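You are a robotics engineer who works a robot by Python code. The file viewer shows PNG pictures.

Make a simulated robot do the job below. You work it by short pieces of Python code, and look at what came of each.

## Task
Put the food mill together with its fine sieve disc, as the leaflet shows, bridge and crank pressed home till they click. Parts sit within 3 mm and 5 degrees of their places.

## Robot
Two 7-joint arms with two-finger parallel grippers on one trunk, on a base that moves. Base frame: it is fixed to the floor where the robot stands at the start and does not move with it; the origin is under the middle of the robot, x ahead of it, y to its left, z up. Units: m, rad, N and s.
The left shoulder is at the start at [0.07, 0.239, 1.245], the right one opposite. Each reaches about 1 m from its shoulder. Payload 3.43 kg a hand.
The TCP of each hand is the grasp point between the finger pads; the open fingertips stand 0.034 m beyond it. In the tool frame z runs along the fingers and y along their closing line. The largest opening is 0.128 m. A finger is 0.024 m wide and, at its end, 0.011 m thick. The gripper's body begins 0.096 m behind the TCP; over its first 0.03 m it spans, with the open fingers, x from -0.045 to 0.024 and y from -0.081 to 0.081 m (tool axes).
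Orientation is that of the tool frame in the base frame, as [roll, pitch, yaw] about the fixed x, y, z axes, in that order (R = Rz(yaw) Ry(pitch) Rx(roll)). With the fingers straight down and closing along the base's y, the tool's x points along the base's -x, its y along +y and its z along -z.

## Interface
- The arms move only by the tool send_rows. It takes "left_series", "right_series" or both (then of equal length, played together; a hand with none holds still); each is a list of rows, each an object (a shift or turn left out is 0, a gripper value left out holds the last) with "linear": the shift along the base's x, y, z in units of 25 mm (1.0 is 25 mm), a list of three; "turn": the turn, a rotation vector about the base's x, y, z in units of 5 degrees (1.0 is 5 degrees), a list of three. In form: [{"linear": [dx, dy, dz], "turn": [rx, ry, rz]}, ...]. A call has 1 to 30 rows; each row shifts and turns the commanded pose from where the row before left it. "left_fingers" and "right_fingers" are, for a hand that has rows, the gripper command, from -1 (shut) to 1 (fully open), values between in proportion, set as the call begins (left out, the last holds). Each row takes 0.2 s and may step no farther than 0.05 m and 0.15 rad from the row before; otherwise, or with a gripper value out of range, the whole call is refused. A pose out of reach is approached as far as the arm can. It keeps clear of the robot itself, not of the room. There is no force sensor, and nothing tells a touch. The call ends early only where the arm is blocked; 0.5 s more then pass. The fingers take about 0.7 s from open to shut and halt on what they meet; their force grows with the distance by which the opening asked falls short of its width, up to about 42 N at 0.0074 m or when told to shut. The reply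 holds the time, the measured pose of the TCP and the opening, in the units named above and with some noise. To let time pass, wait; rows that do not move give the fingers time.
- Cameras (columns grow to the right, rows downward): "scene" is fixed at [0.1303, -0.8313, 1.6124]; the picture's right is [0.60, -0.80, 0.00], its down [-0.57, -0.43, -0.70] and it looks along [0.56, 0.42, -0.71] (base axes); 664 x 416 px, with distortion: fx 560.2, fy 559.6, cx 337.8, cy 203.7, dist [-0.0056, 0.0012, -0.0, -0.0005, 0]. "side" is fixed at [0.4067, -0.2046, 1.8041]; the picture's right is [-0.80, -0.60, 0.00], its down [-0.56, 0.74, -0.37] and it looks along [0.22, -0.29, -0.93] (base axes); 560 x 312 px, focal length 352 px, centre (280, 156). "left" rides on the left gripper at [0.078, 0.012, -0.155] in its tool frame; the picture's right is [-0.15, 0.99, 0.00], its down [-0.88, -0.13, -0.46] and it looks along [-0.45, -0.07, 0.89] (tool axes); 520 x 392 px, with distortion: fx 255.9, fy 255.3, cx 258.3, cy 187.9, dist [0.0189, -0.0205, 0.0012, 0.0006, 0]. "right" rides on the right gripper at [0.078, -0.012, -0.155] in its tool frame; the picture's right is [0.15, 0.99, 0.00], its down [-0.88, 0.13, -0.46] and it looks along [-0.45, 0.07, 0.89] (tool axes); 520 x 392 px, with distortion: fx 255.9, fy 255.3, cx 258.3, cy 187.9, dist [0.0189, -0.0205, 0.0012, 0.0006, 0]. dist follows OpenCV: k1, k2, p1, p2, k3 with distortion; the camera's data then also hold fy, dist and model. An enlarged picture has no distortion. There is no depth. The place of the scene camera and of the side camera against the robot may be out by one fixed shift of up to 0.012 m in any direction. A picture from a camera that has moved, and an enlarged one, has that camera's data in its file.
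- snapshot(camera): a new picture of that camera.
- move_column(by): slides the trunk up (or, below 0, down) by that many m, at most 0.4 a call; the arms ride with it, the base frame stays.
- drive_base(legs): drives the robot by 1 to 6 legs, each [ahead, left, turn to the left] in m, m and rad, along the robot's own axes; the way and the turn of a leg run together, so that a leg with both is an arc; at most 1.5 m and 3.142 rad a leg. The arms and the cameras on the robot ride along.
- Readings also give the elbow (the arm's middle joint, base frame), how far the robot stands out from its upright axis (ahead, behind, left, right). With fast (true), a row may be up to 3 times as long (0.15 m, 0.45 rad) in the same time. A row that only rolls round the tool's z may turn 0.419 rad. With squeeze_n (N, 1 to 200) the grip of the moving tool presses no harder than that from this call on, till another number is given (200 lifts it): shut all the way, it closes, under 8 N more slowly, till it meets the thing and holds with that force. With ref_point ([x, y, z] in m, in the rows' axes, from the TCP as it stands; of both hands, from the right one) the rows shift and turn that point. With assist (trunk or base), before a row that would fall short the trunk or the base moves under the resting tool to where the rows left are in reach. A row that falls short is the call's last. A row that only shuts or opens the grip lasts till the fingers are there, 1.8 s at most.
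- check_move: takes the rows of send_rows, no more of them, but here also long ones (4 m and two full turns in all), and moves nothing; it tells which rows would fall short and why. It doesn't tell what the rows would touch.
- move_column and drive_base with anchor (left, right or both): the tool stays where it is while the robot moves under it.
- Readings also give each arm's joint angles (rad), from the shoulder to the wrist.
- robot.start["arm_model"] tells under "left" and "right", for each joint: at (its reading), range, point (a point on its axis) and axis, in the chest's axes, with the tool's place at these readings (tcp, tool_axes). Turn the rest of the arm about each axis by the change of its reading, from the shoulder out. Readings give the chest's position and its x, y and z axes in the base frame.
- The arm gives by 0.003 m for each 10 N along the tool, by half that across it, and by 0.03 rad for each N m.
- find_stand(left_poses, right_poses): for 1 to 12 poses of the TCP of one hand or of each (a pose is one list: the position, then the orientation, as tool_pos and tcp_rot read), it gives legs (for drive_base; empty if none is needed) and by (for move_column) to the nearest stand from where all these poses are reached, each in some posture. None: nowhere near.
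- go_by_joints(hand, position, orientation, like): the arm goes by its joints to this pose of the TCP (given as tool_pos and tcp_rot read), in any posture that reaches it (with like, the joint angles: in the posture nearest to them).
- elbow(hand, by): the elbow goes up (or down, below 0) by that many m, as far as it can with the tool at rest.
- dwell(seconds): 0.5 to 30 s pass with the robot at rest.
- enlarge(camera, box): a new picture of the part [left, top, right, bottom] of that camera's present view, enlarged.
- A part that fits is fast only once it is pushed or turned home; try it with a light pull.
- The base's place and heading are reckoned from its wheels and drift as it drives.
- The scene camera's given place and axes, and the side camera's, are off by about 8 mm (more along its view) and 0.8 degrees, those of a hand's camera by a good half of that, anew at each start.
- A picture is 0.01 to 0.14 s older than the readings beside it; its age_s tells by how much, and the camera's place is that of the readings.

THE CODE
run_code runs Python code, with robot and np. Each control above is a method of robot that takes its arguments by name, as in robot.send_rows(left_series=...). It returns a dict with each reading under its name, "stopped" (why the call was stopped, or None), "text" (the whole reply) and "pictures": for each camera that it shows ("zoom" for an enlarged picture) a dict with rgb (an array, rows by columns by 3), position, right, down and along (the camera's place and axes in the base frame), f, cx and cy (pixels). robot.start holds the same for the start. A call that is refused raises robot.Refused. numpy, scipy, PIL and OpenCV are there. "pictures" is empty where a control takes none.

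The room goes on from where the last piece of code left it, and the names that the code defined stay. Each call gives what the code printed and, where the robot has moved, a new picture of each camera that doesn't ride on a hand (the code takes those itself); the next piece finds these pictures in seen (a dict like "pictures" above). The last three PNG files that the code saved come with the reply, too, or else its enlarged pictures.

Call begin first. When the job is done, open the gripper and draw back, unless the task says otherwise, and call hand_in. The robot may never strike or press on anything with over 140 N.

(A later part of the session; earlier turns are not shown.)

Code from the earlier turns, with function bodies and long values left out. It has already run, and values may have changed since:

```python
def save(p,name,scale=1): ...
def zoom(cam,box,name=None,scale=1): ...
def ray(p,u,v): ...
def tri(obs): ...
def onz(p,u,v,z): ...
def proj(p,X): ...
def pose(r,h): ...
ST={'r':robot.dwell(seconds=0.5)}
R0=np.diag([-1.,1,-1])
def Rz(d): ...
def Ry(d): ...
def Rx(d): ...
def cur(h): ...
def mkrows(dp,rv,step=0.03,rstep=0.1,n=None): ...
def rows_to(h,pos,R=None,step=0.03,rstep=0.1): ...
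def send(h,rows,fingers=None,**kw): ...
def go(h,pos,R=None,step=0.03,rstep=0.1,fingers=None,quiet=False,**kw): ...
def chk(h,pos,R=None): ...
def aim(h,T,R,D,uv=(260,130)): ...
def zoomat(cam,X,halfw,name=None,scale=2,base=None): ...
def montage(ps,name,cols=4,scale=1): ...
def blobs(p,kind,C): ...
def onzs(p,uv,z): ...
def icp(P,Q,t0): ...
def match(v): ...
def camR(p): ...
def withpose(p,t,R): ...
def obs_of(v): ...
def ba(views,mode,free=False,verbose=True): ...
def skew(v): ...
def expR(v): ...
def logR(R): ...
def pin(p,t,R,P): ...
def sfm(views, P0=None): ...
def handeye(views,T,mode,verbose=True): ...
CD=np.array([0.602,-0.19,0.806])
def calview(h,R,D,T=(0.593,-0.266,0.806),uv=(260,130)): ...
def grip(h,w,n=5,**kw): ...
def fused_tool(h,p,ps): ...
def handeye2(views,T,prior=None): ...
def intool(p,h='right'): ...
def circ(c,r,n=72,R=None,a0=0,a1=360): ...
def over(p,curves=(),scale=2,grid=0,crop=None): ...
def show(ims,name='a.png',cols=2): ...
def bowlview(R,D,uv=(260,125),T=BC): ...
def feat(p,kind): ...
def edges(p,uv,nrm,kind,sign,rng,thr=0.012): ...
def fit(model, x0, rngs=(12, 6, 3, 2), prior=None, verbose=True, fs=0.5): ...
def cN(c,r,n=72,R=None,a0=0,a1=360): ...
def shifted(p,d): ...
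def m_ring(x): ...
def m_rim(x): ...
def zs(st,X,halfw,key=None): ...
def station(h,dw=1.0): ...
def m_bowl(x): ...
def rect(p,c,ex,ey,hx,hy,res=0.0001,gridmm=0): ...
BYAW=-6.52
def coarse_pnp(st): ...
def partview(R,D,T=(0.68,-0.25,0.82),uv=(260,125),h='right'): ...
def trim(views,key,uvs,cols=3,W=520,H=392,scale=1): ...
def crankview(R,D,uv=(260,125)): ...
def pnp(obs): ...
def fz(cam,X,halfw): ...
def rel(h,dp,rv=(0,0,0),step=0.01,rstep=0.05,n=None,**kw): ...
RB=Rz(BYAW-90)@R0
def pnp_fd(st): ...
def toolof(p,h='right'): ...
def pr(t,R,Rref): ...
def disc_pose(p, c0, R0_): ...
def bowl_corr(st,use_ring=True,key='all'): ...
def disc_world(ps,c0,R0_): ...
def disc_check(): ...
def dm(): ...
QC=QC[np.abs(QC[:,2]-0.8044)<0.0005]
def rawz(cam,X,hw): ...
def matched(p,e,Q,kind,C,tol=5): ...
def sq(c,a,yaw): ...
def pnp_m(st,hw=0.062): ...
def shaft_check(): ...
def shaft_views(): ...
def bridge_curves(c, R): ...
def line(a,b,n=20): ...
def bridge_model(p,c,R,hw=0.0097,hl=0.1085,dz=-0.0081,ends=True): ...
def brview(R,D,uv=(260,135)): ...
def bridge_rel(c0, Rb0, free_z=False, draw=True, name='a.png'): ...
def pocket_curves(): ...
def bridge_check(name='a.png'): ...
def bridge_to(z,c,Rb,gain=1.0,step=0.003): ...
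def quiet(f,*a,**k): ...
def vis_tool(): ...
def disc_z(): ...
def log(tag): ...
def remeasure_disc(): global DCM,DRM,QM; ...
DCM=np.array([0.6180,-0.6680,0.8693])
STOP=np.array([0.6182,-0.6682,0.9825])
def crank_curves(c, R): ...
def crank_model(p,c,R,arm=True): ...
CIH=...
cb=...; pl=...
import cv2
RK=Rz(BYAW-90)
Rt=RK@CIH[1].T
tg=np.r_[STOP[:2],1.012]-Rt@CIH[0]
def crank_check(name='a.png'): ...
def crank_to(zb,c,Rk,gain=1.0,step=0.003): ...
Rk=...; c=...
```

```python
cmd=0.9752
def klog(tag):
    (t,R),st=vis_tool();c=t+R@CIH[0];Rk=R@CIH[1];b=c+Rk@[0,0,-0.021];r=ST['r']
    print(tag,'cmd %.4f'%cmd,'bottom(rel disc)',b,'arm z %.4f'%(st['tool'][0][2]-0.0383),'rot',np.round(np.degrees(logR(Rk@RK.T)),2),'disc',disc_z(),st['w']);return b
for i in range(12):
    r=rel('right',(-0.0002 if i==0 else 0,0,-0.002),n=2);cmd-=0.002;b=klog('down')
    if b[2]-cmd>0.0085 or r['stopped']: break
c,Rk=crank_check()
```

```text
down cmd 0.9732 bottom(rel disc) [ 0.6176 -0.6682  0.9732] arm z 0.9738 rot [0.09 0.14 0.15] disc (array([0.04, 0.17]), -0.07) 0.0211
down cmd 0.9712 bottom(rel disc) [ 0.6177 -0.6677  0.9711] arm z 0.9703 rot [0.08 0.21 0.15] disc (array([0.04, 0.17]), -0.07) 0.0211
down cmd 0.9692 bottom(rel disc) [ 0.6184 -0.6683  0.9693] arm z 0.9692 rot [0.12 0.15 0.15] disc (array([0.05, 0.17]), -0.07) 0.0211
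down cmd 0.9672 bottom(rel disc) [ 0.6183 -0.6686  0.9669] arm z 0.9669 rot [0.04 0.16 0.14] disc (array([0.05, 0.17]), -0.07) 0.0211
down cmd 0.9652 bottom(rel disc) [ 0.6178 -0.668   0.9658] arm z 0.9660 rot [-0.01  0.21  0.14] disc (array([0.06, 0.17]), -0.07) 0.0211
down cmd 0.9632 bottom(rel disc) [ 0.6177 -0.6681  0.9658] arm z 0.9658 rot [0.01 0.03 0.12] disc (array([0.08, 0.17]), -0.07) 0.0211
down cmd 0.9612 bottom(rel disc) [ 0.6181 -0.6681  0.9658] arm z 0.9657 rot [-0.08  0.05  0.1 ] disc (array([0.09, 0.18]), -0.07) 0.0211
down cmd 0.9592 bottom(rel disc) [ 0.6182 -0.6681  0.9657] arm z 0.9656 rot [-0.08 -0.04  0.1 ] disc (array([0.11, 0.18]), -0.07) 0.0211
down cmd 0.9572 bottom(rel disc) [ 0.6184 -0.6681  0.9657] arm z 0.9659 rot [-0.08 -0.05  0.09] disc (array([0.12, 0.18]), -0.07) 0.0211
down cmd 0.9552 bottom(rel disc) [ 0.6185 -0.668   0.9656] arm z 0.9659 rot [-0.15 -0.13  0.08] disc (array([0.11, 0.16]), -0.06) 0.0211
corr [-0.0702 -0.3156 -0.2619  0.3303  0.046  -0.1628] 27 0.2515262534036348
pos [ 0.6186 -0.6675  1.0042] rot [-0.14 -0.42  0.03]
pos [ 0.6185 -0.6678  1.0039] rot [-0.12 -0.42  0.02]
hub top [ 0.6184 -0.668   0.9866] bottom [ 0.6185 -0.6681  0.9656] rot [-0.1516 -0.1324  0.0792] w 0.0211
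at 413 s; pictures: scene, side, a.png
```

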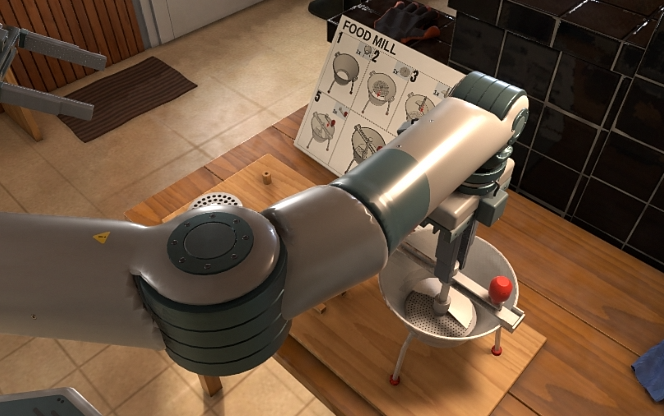

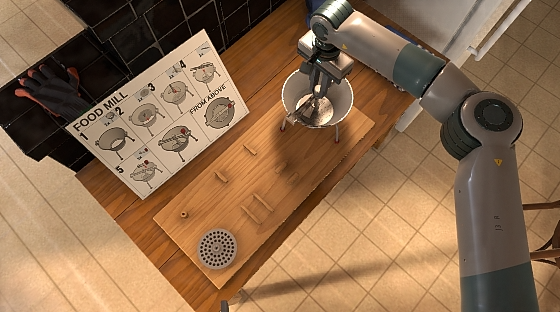

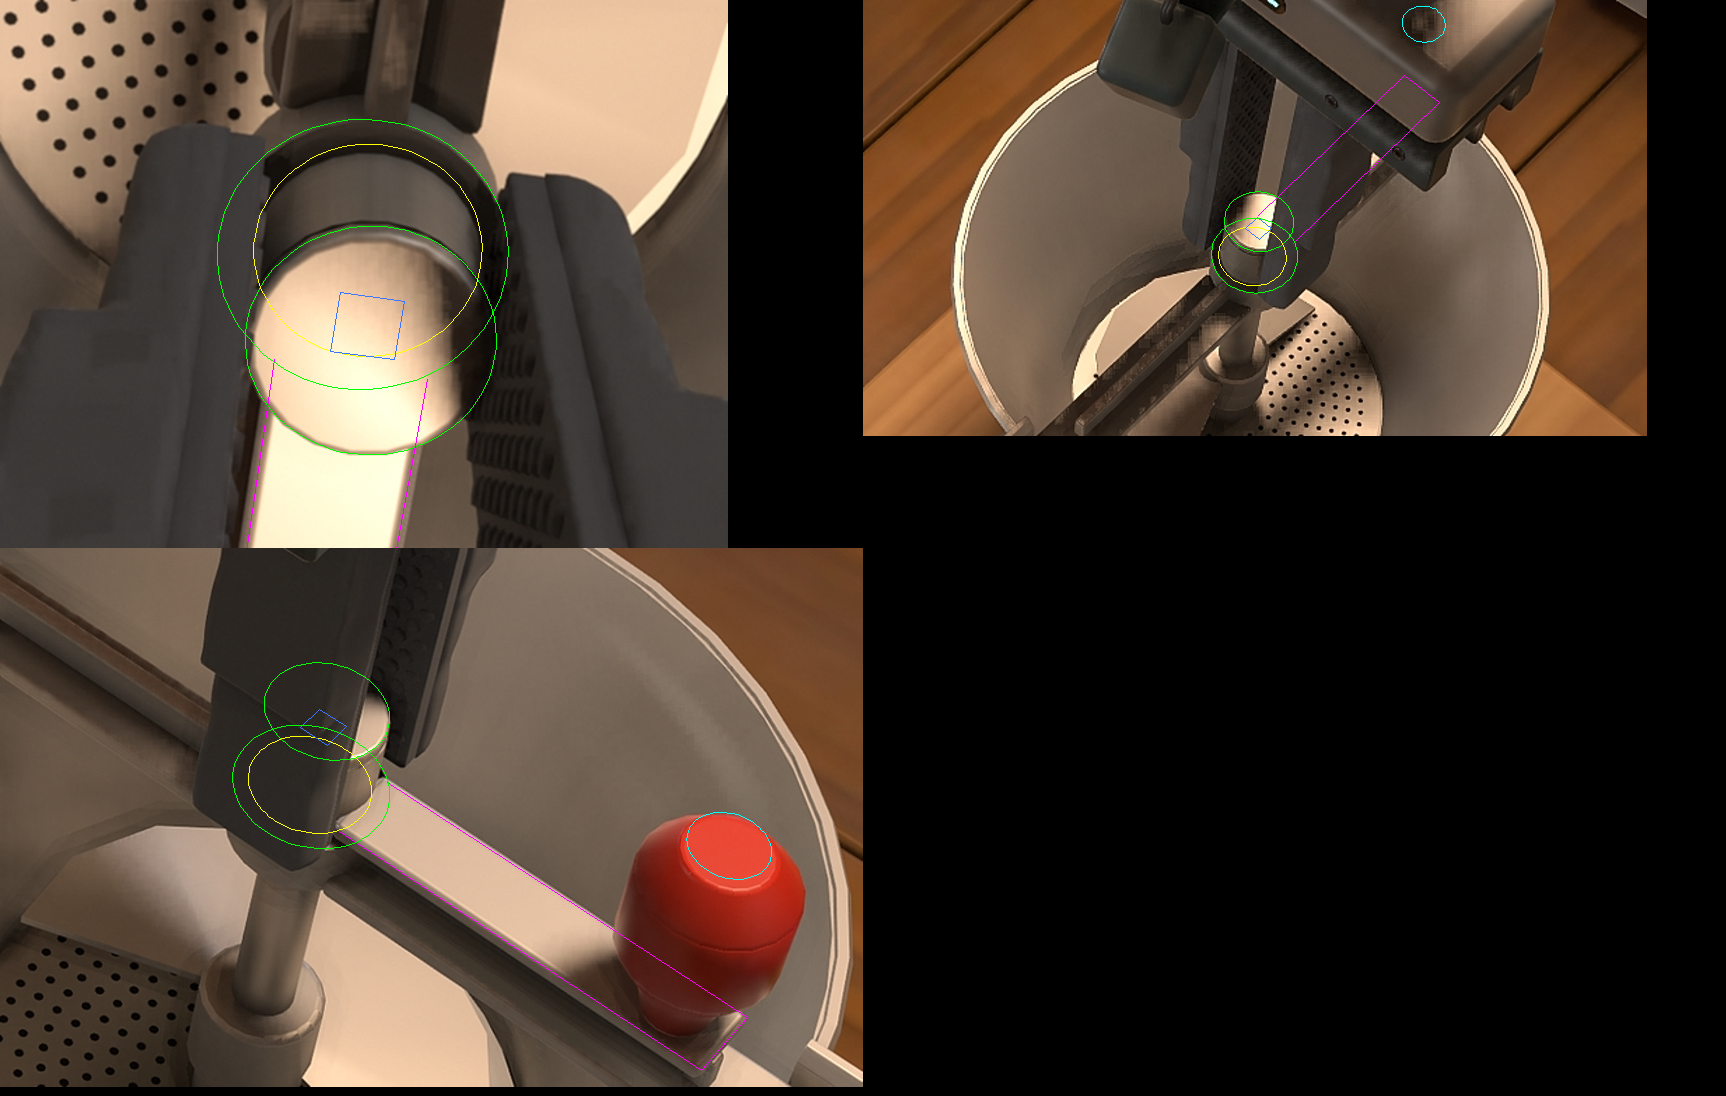

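```python
rel('right',(0,0,0.010),n=5);cmd+=0.010;klog('eased')
TB=[*DCM[:2],0.90]
B0=fz('scene',TB,0.045)
rel('right',(0,0,0.004),n=4);cmd+=0.004;klog('pull')
B1=fz('scene',TB,0.045)
g0=B0['rgb'].mean(2).astype(np.float32);g1=B1['rgb'].mean(2).astype(np.float32)
def track(X,w=14):
    u,v=proj(B0,X)[0].astype(int);T_=g0[v-w:v+w,u-w:u+w];S_=g1[v-w-14:v+w+14,u-w-14:u+w+14]
    m=cv2.matchTemplate(S_,T_,cv2.TM_CCOEFF_NORMED);j,i=np.unravel_index(m.argmax(),m.shape);return (i-14,j-14,round(float(m.max()),2))
print('px per mm up',(proj(B0,np.array(TB)+[0,0,0.001])-proj(B0,TB))[0])
print('blade tip',track([0.6128,-0.7155,0.874]),'collar',track([0.6085,-0.672,0.901]))
show([over(B0,[],1.2),over(B1,[],1.2),over({'rgb':np.dstack([g0,g1,g1]).astype(np.uint8)},[],1.2)])
```

```text
eased cmd 0.9652 bottom(rel disc) [ 0.6182 -0.6681  0.9656] arm z 0.9657 rot [-0.09 -0.07  0.15] disc (array([0.09, 0.13]), -0.05) 0.0211
pull cmd 0.9692 bottom(rel disc) [ 0.6186 -0.6686  0.9686] arm z 0.9688 rot [-0.06  0.12  0.11] disc (array([0.88, 1.14]), -0.41) 0.0211
px per mm up [ 0.5558 -2.3535]
blade tip (np.int64(2), np.int64(-7), 0.74) collar (np.int64(8), np.int64(-5), 0.93)
at 416 s; pictures: scene, side, a.png
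```

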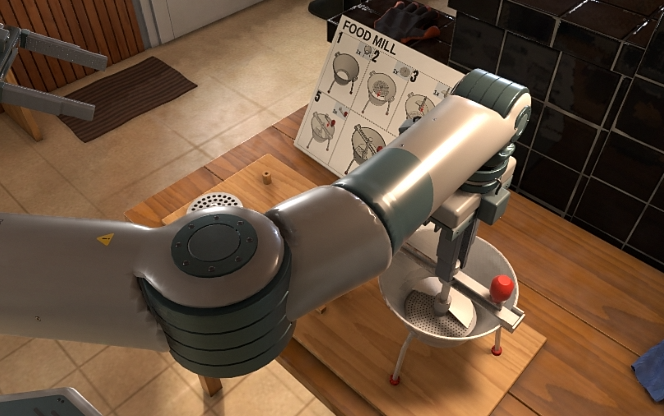

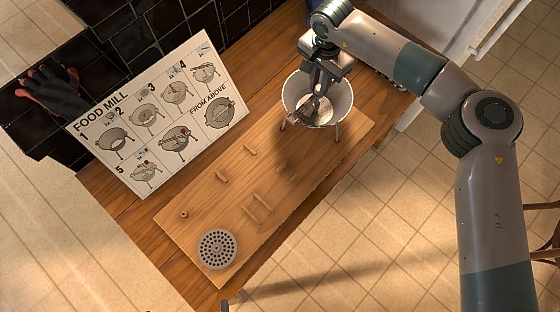

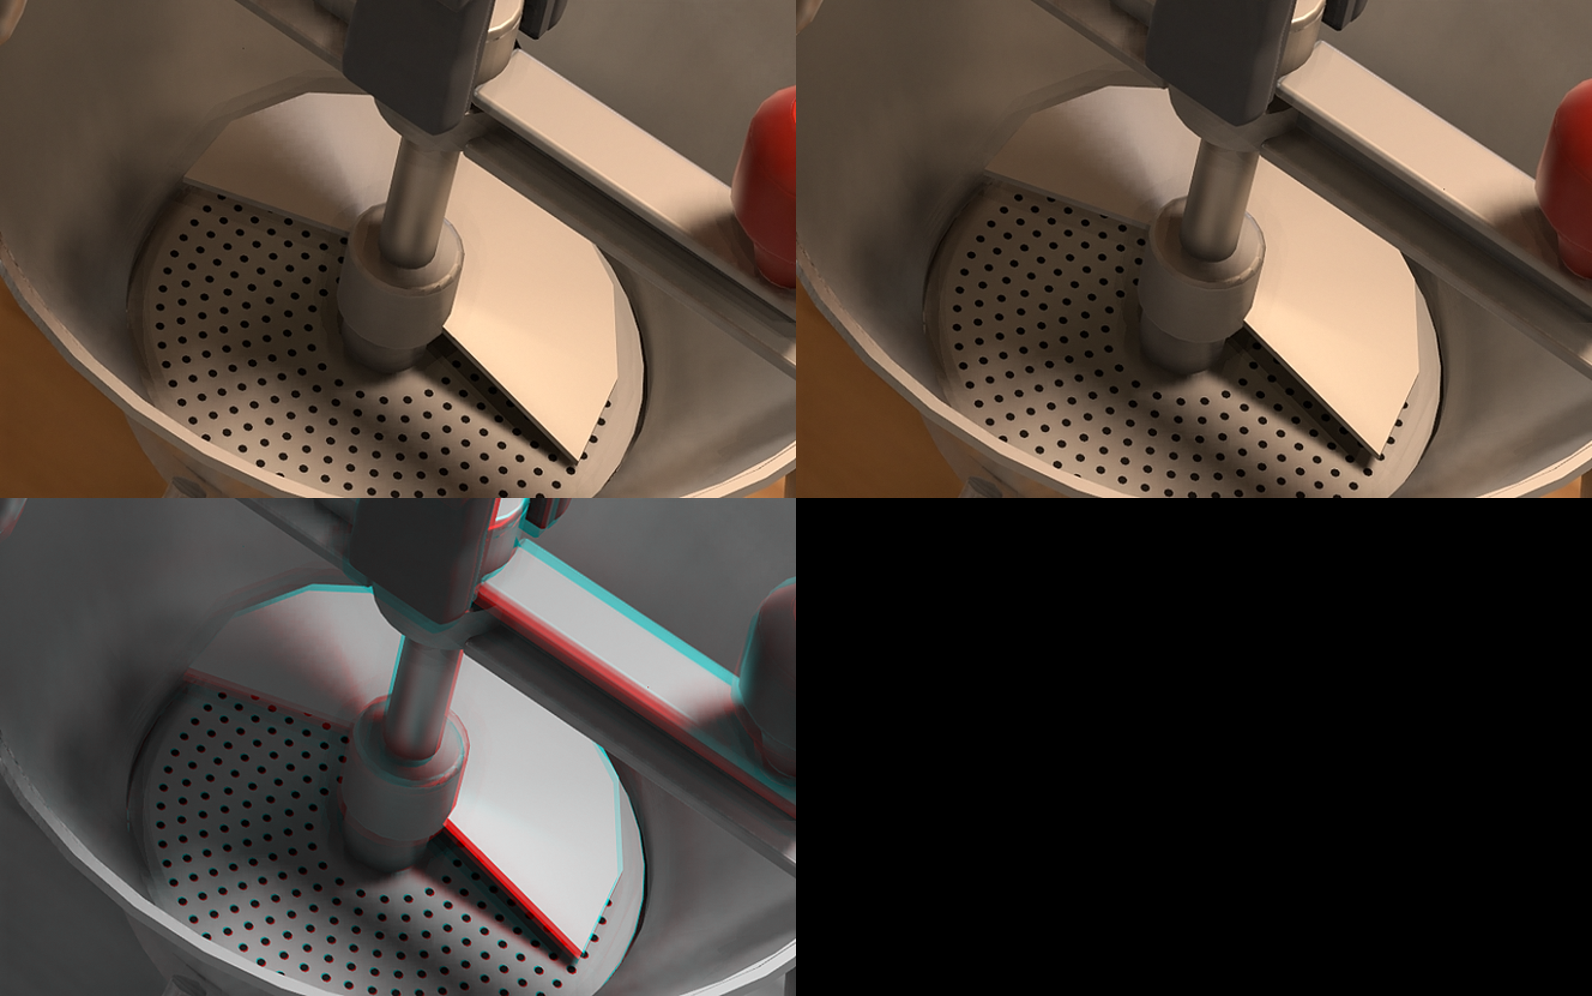

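```python
rel('right',(0,0,-0.008),n=6);cmd-=0.008;klog('reseat')
rel('right',(0,0,0.004),n=3);cmd+=0.004;klog('rest')
print(grip('right',0.06,6))
rel('right',(0,0,0.09),step=0.012)
grip('right',0.128)
remeasure_disc()
FV2=[]
def finalview(R,D=0.34):
    T_=np.array([0.618,-0.68,0.96]);pos=aim('right',T_,R,D,(260,120));assert pos[2]>1.08,pos
    if 'every row' not in chk('right',pos,R): print('skip');return
    go('right',pos,R);st=station('right');e=pnp_m(st);zs(st,T_,0.12,'all');zs(st,[0.614,-0.70,0.985],0.05,'ck')
    for k in ('all','ck'): st[k]=shifted(st[k],e)
    FV2.append(st)
finalview(RB);finalview(Rz(-25)@R0);finalview(Rz(-30)@Ry(-20)@R0,0.36)
ckf=np.array([0.618,-0.6682,0.9867]);cvf=crank_curves(ckf,RK)+bridge_curves(np.array([0.6181,-0.6683,0.966]),Rz(BYAW))[2:]
show([over(s['all'],[],1.2) for s in FV2]+[over(s['ck'],cvf,1.2) for s in FV2],'a.png',len(FV2))
```

```text
reseat cmd 0.9612 bottom(rel disc) [ 0.6183 -0.6679  0.9657] arm z 0.9661 rot [-0.32 -0.09  0.08] disc (array([0.9 , 1.14]), -0.41) 0.0211
rest cmd 0.9652 bottom(rel disc) [ 0.6186 -0.6683  0.9658] arm z 0.9661 rot [-0.07  0.1   0.11] disc (array([0.9 , 1.13]), -0.41) 0.0211
0.0599
n [np.int64(40), np.int64(40)] 0.03599182233382692
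disc [ 0.6178 -0.6684  0.8693] [ 0.0126  0.0175 -0.3512]
right [ 0.6167 -0.6852  1.1374] err mm [0.3 1.  0.1] rot err [ 0.24  0.06 -0.46] w 0.128
corr [-0.0481 -0.1723 -0.9807  0.3148  0.1035  0.5347] 32 0.24219688857814448
right [ 0.6225 -0.6857  1.1381] err mm [-0.9 -2.3  0.8] rot err [ 0.21 -0.03  0.1 ] w 0.128
corr [-0.1512  0.4143 -0.1885  1.3021  0.1246 -0.1535] 34 0.2014854682443949
right [ 0.5623 -0.6477  1.145 ] err mm [ 1.6  1.  -0.7] rot err [0.12 0.27 0.05] w 0.128
corr [-0.8943  0.3491 -0.0809  0.0504 -0.2182 -0.5116] 42 0.22254553390728424
at 433 s; pictures: scene, side, a.png
```

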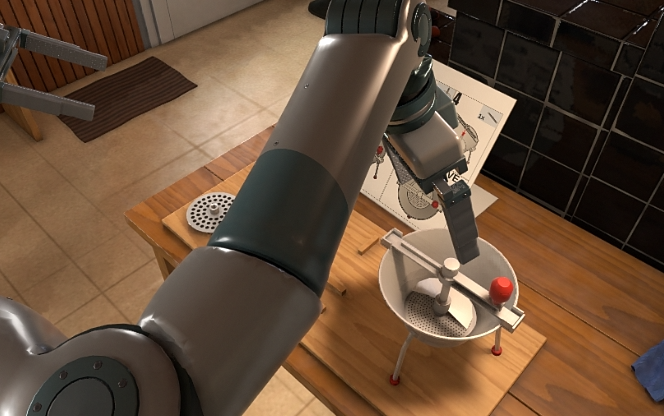

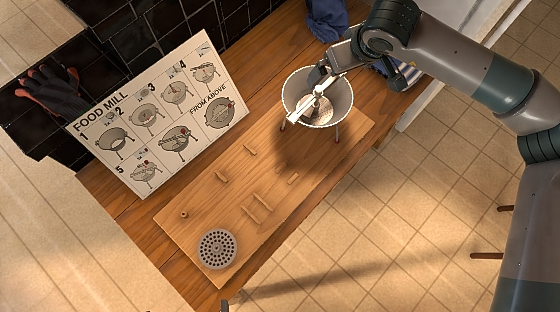

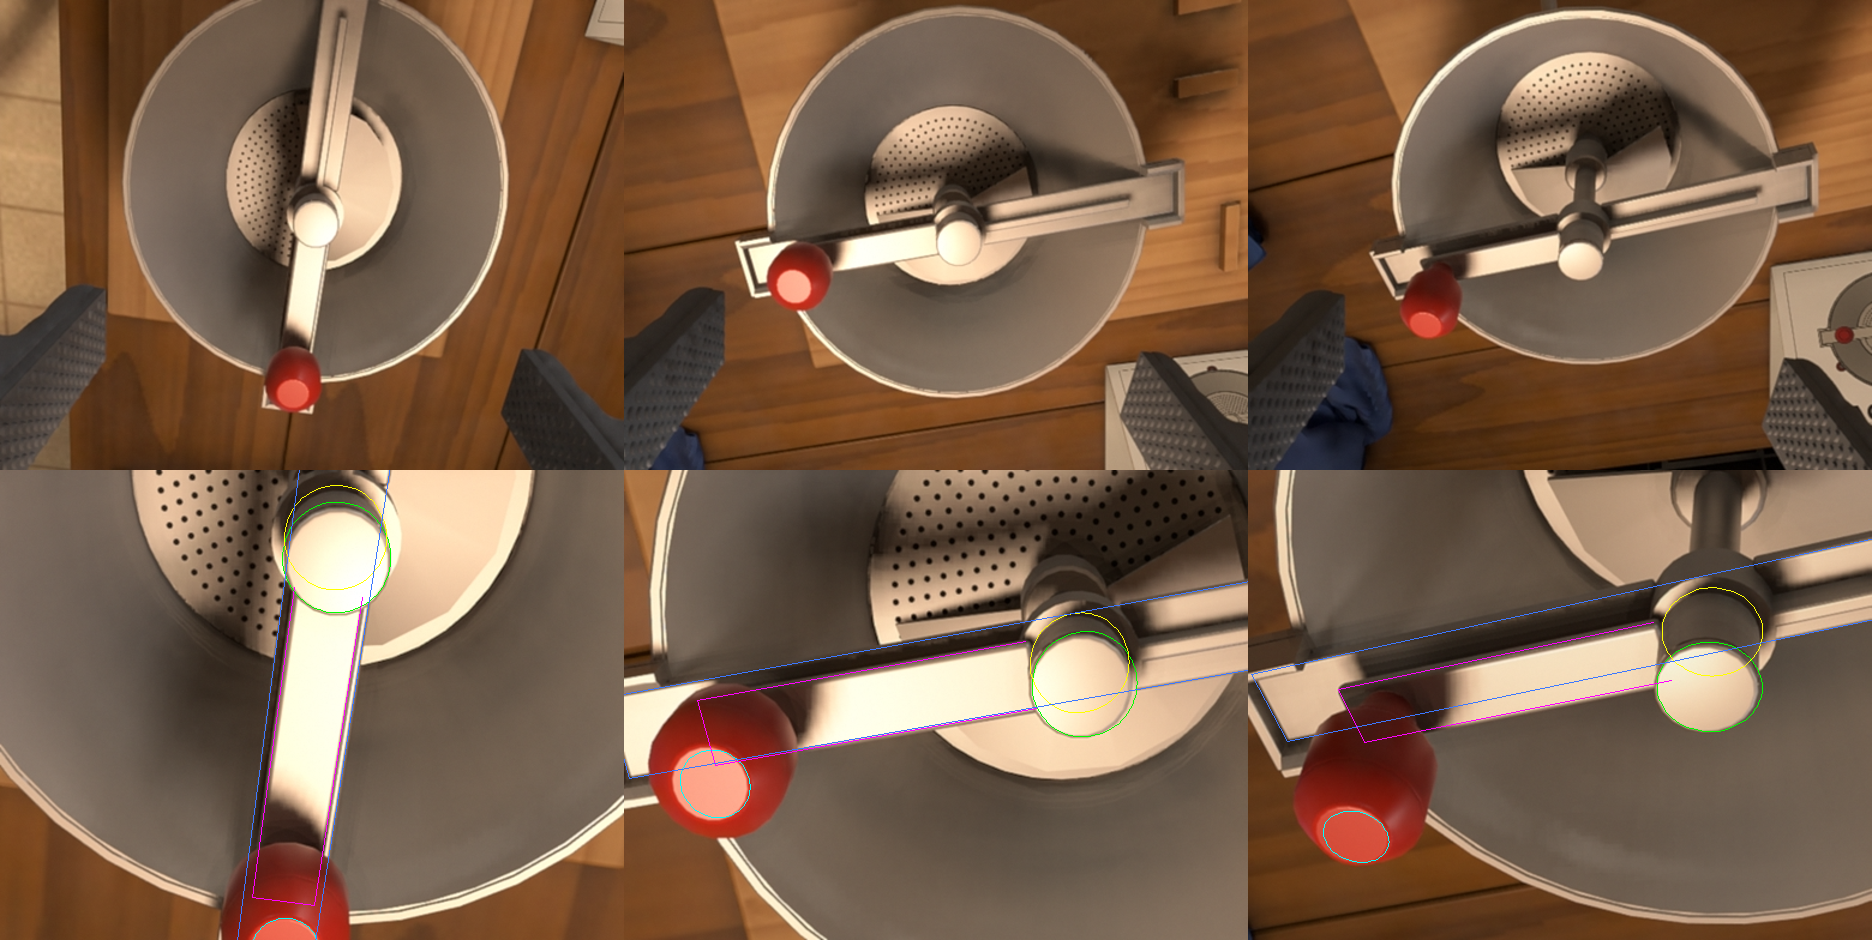

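```python
go('right',(0.42,-0.42,1.16),Rz(-10)@R0,step=0.025)
ST['r']=robot.dwell(seconds=3)
a=fz('scene',[0.618,-0.668,0.92],0.125);b=fz('side',[0.618,-0.668,0.93],0.12);k=fz('side',CD,0.07)
show([over(a,[],1.3),over(b,[],1.5),over(fz('scene',[0.615,-0.70,0.985],0.04),cvf,1.3),over(k,[circ(QC.mean(0),0.0545)],1.5)])
print(ST['r']['right_grip_width'],ST['r']['left_grip_width'])
```

```text
right [ 0.4185 -0.4203  1.1618] err mm [-1.5 -0.3  1.8] rot err [-0.21 -0.02 -0.12] w 0.128
0.128 0.1282
at 439 s; pictures: scene, side, a.png
```

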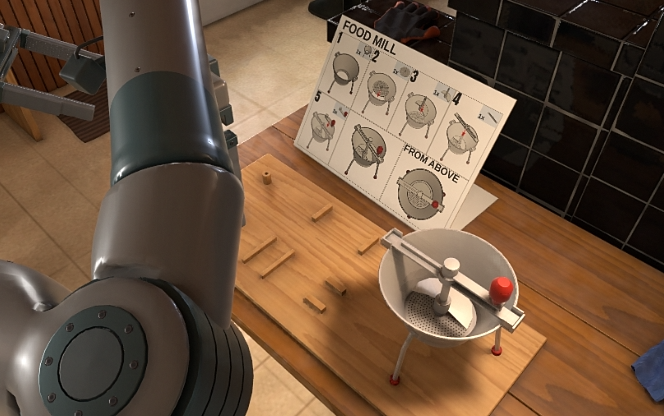

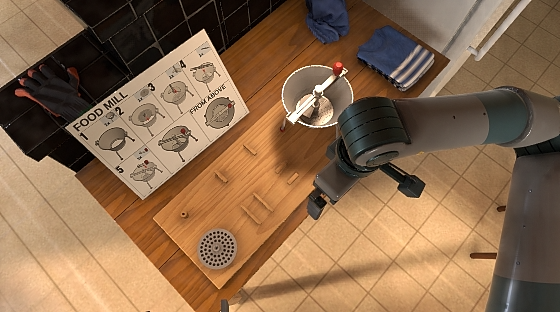

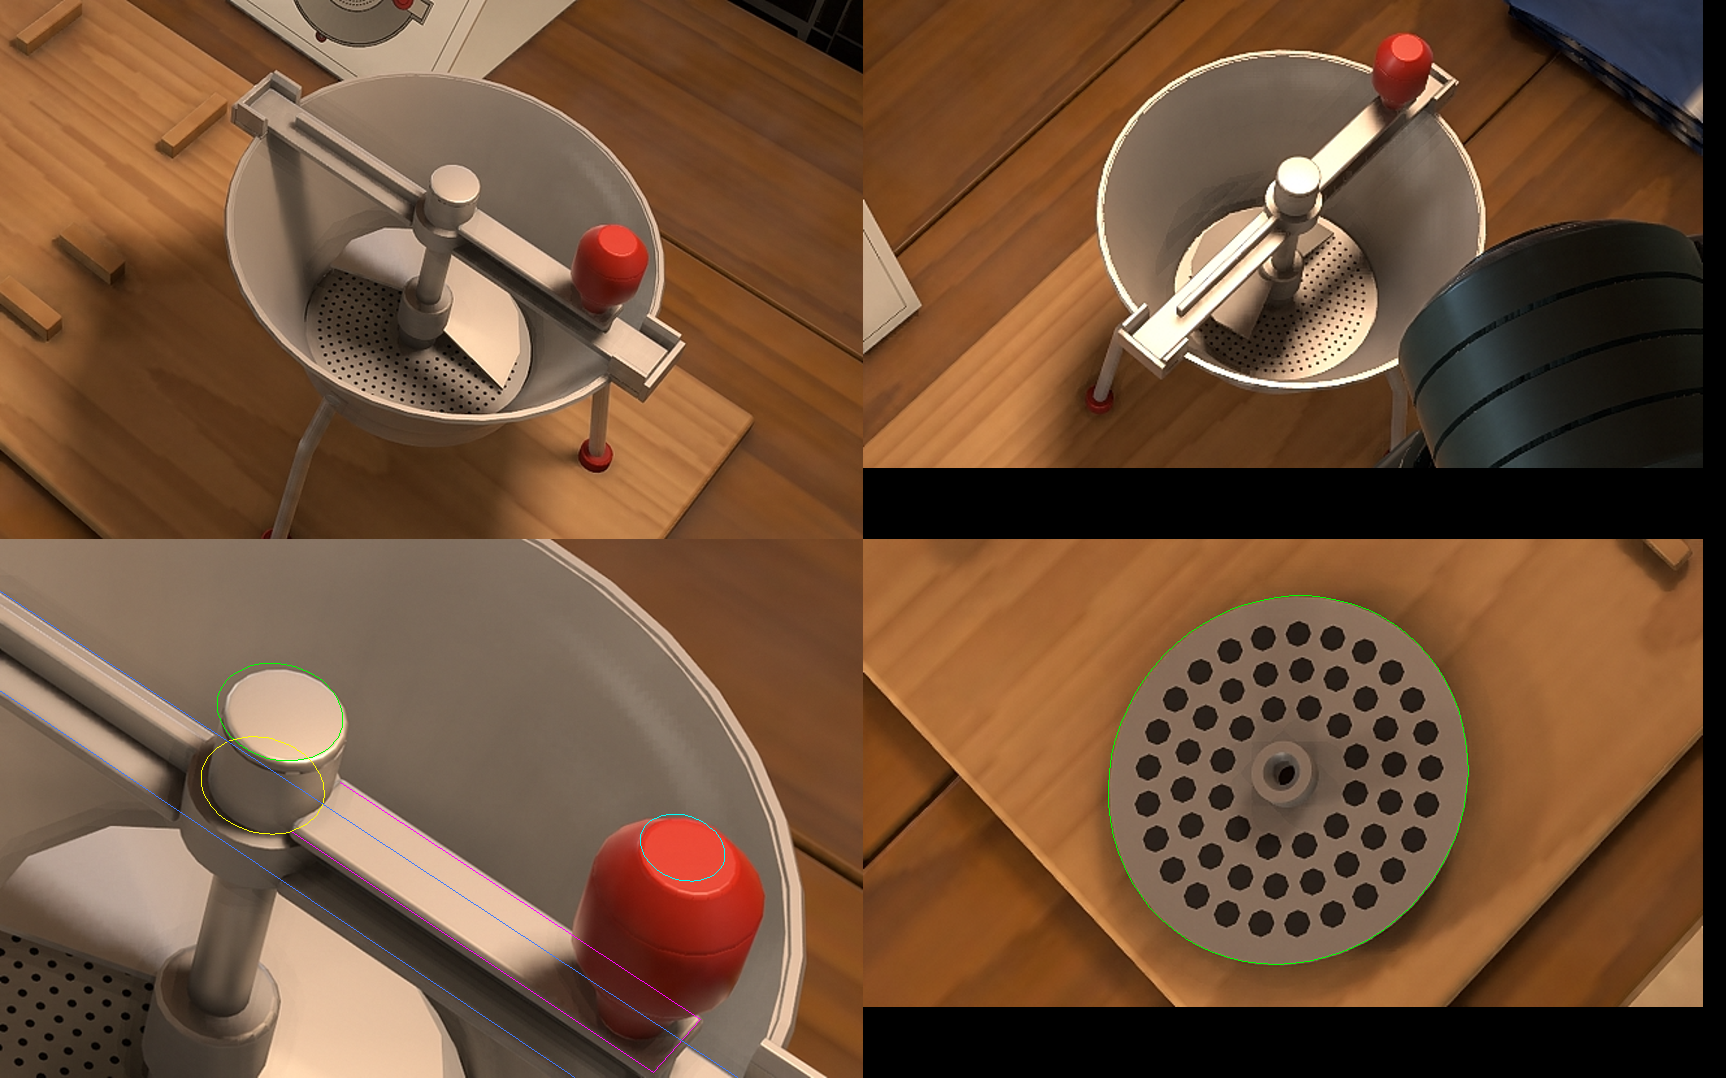

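Request:
hand_in()

```text
Handed in.
```

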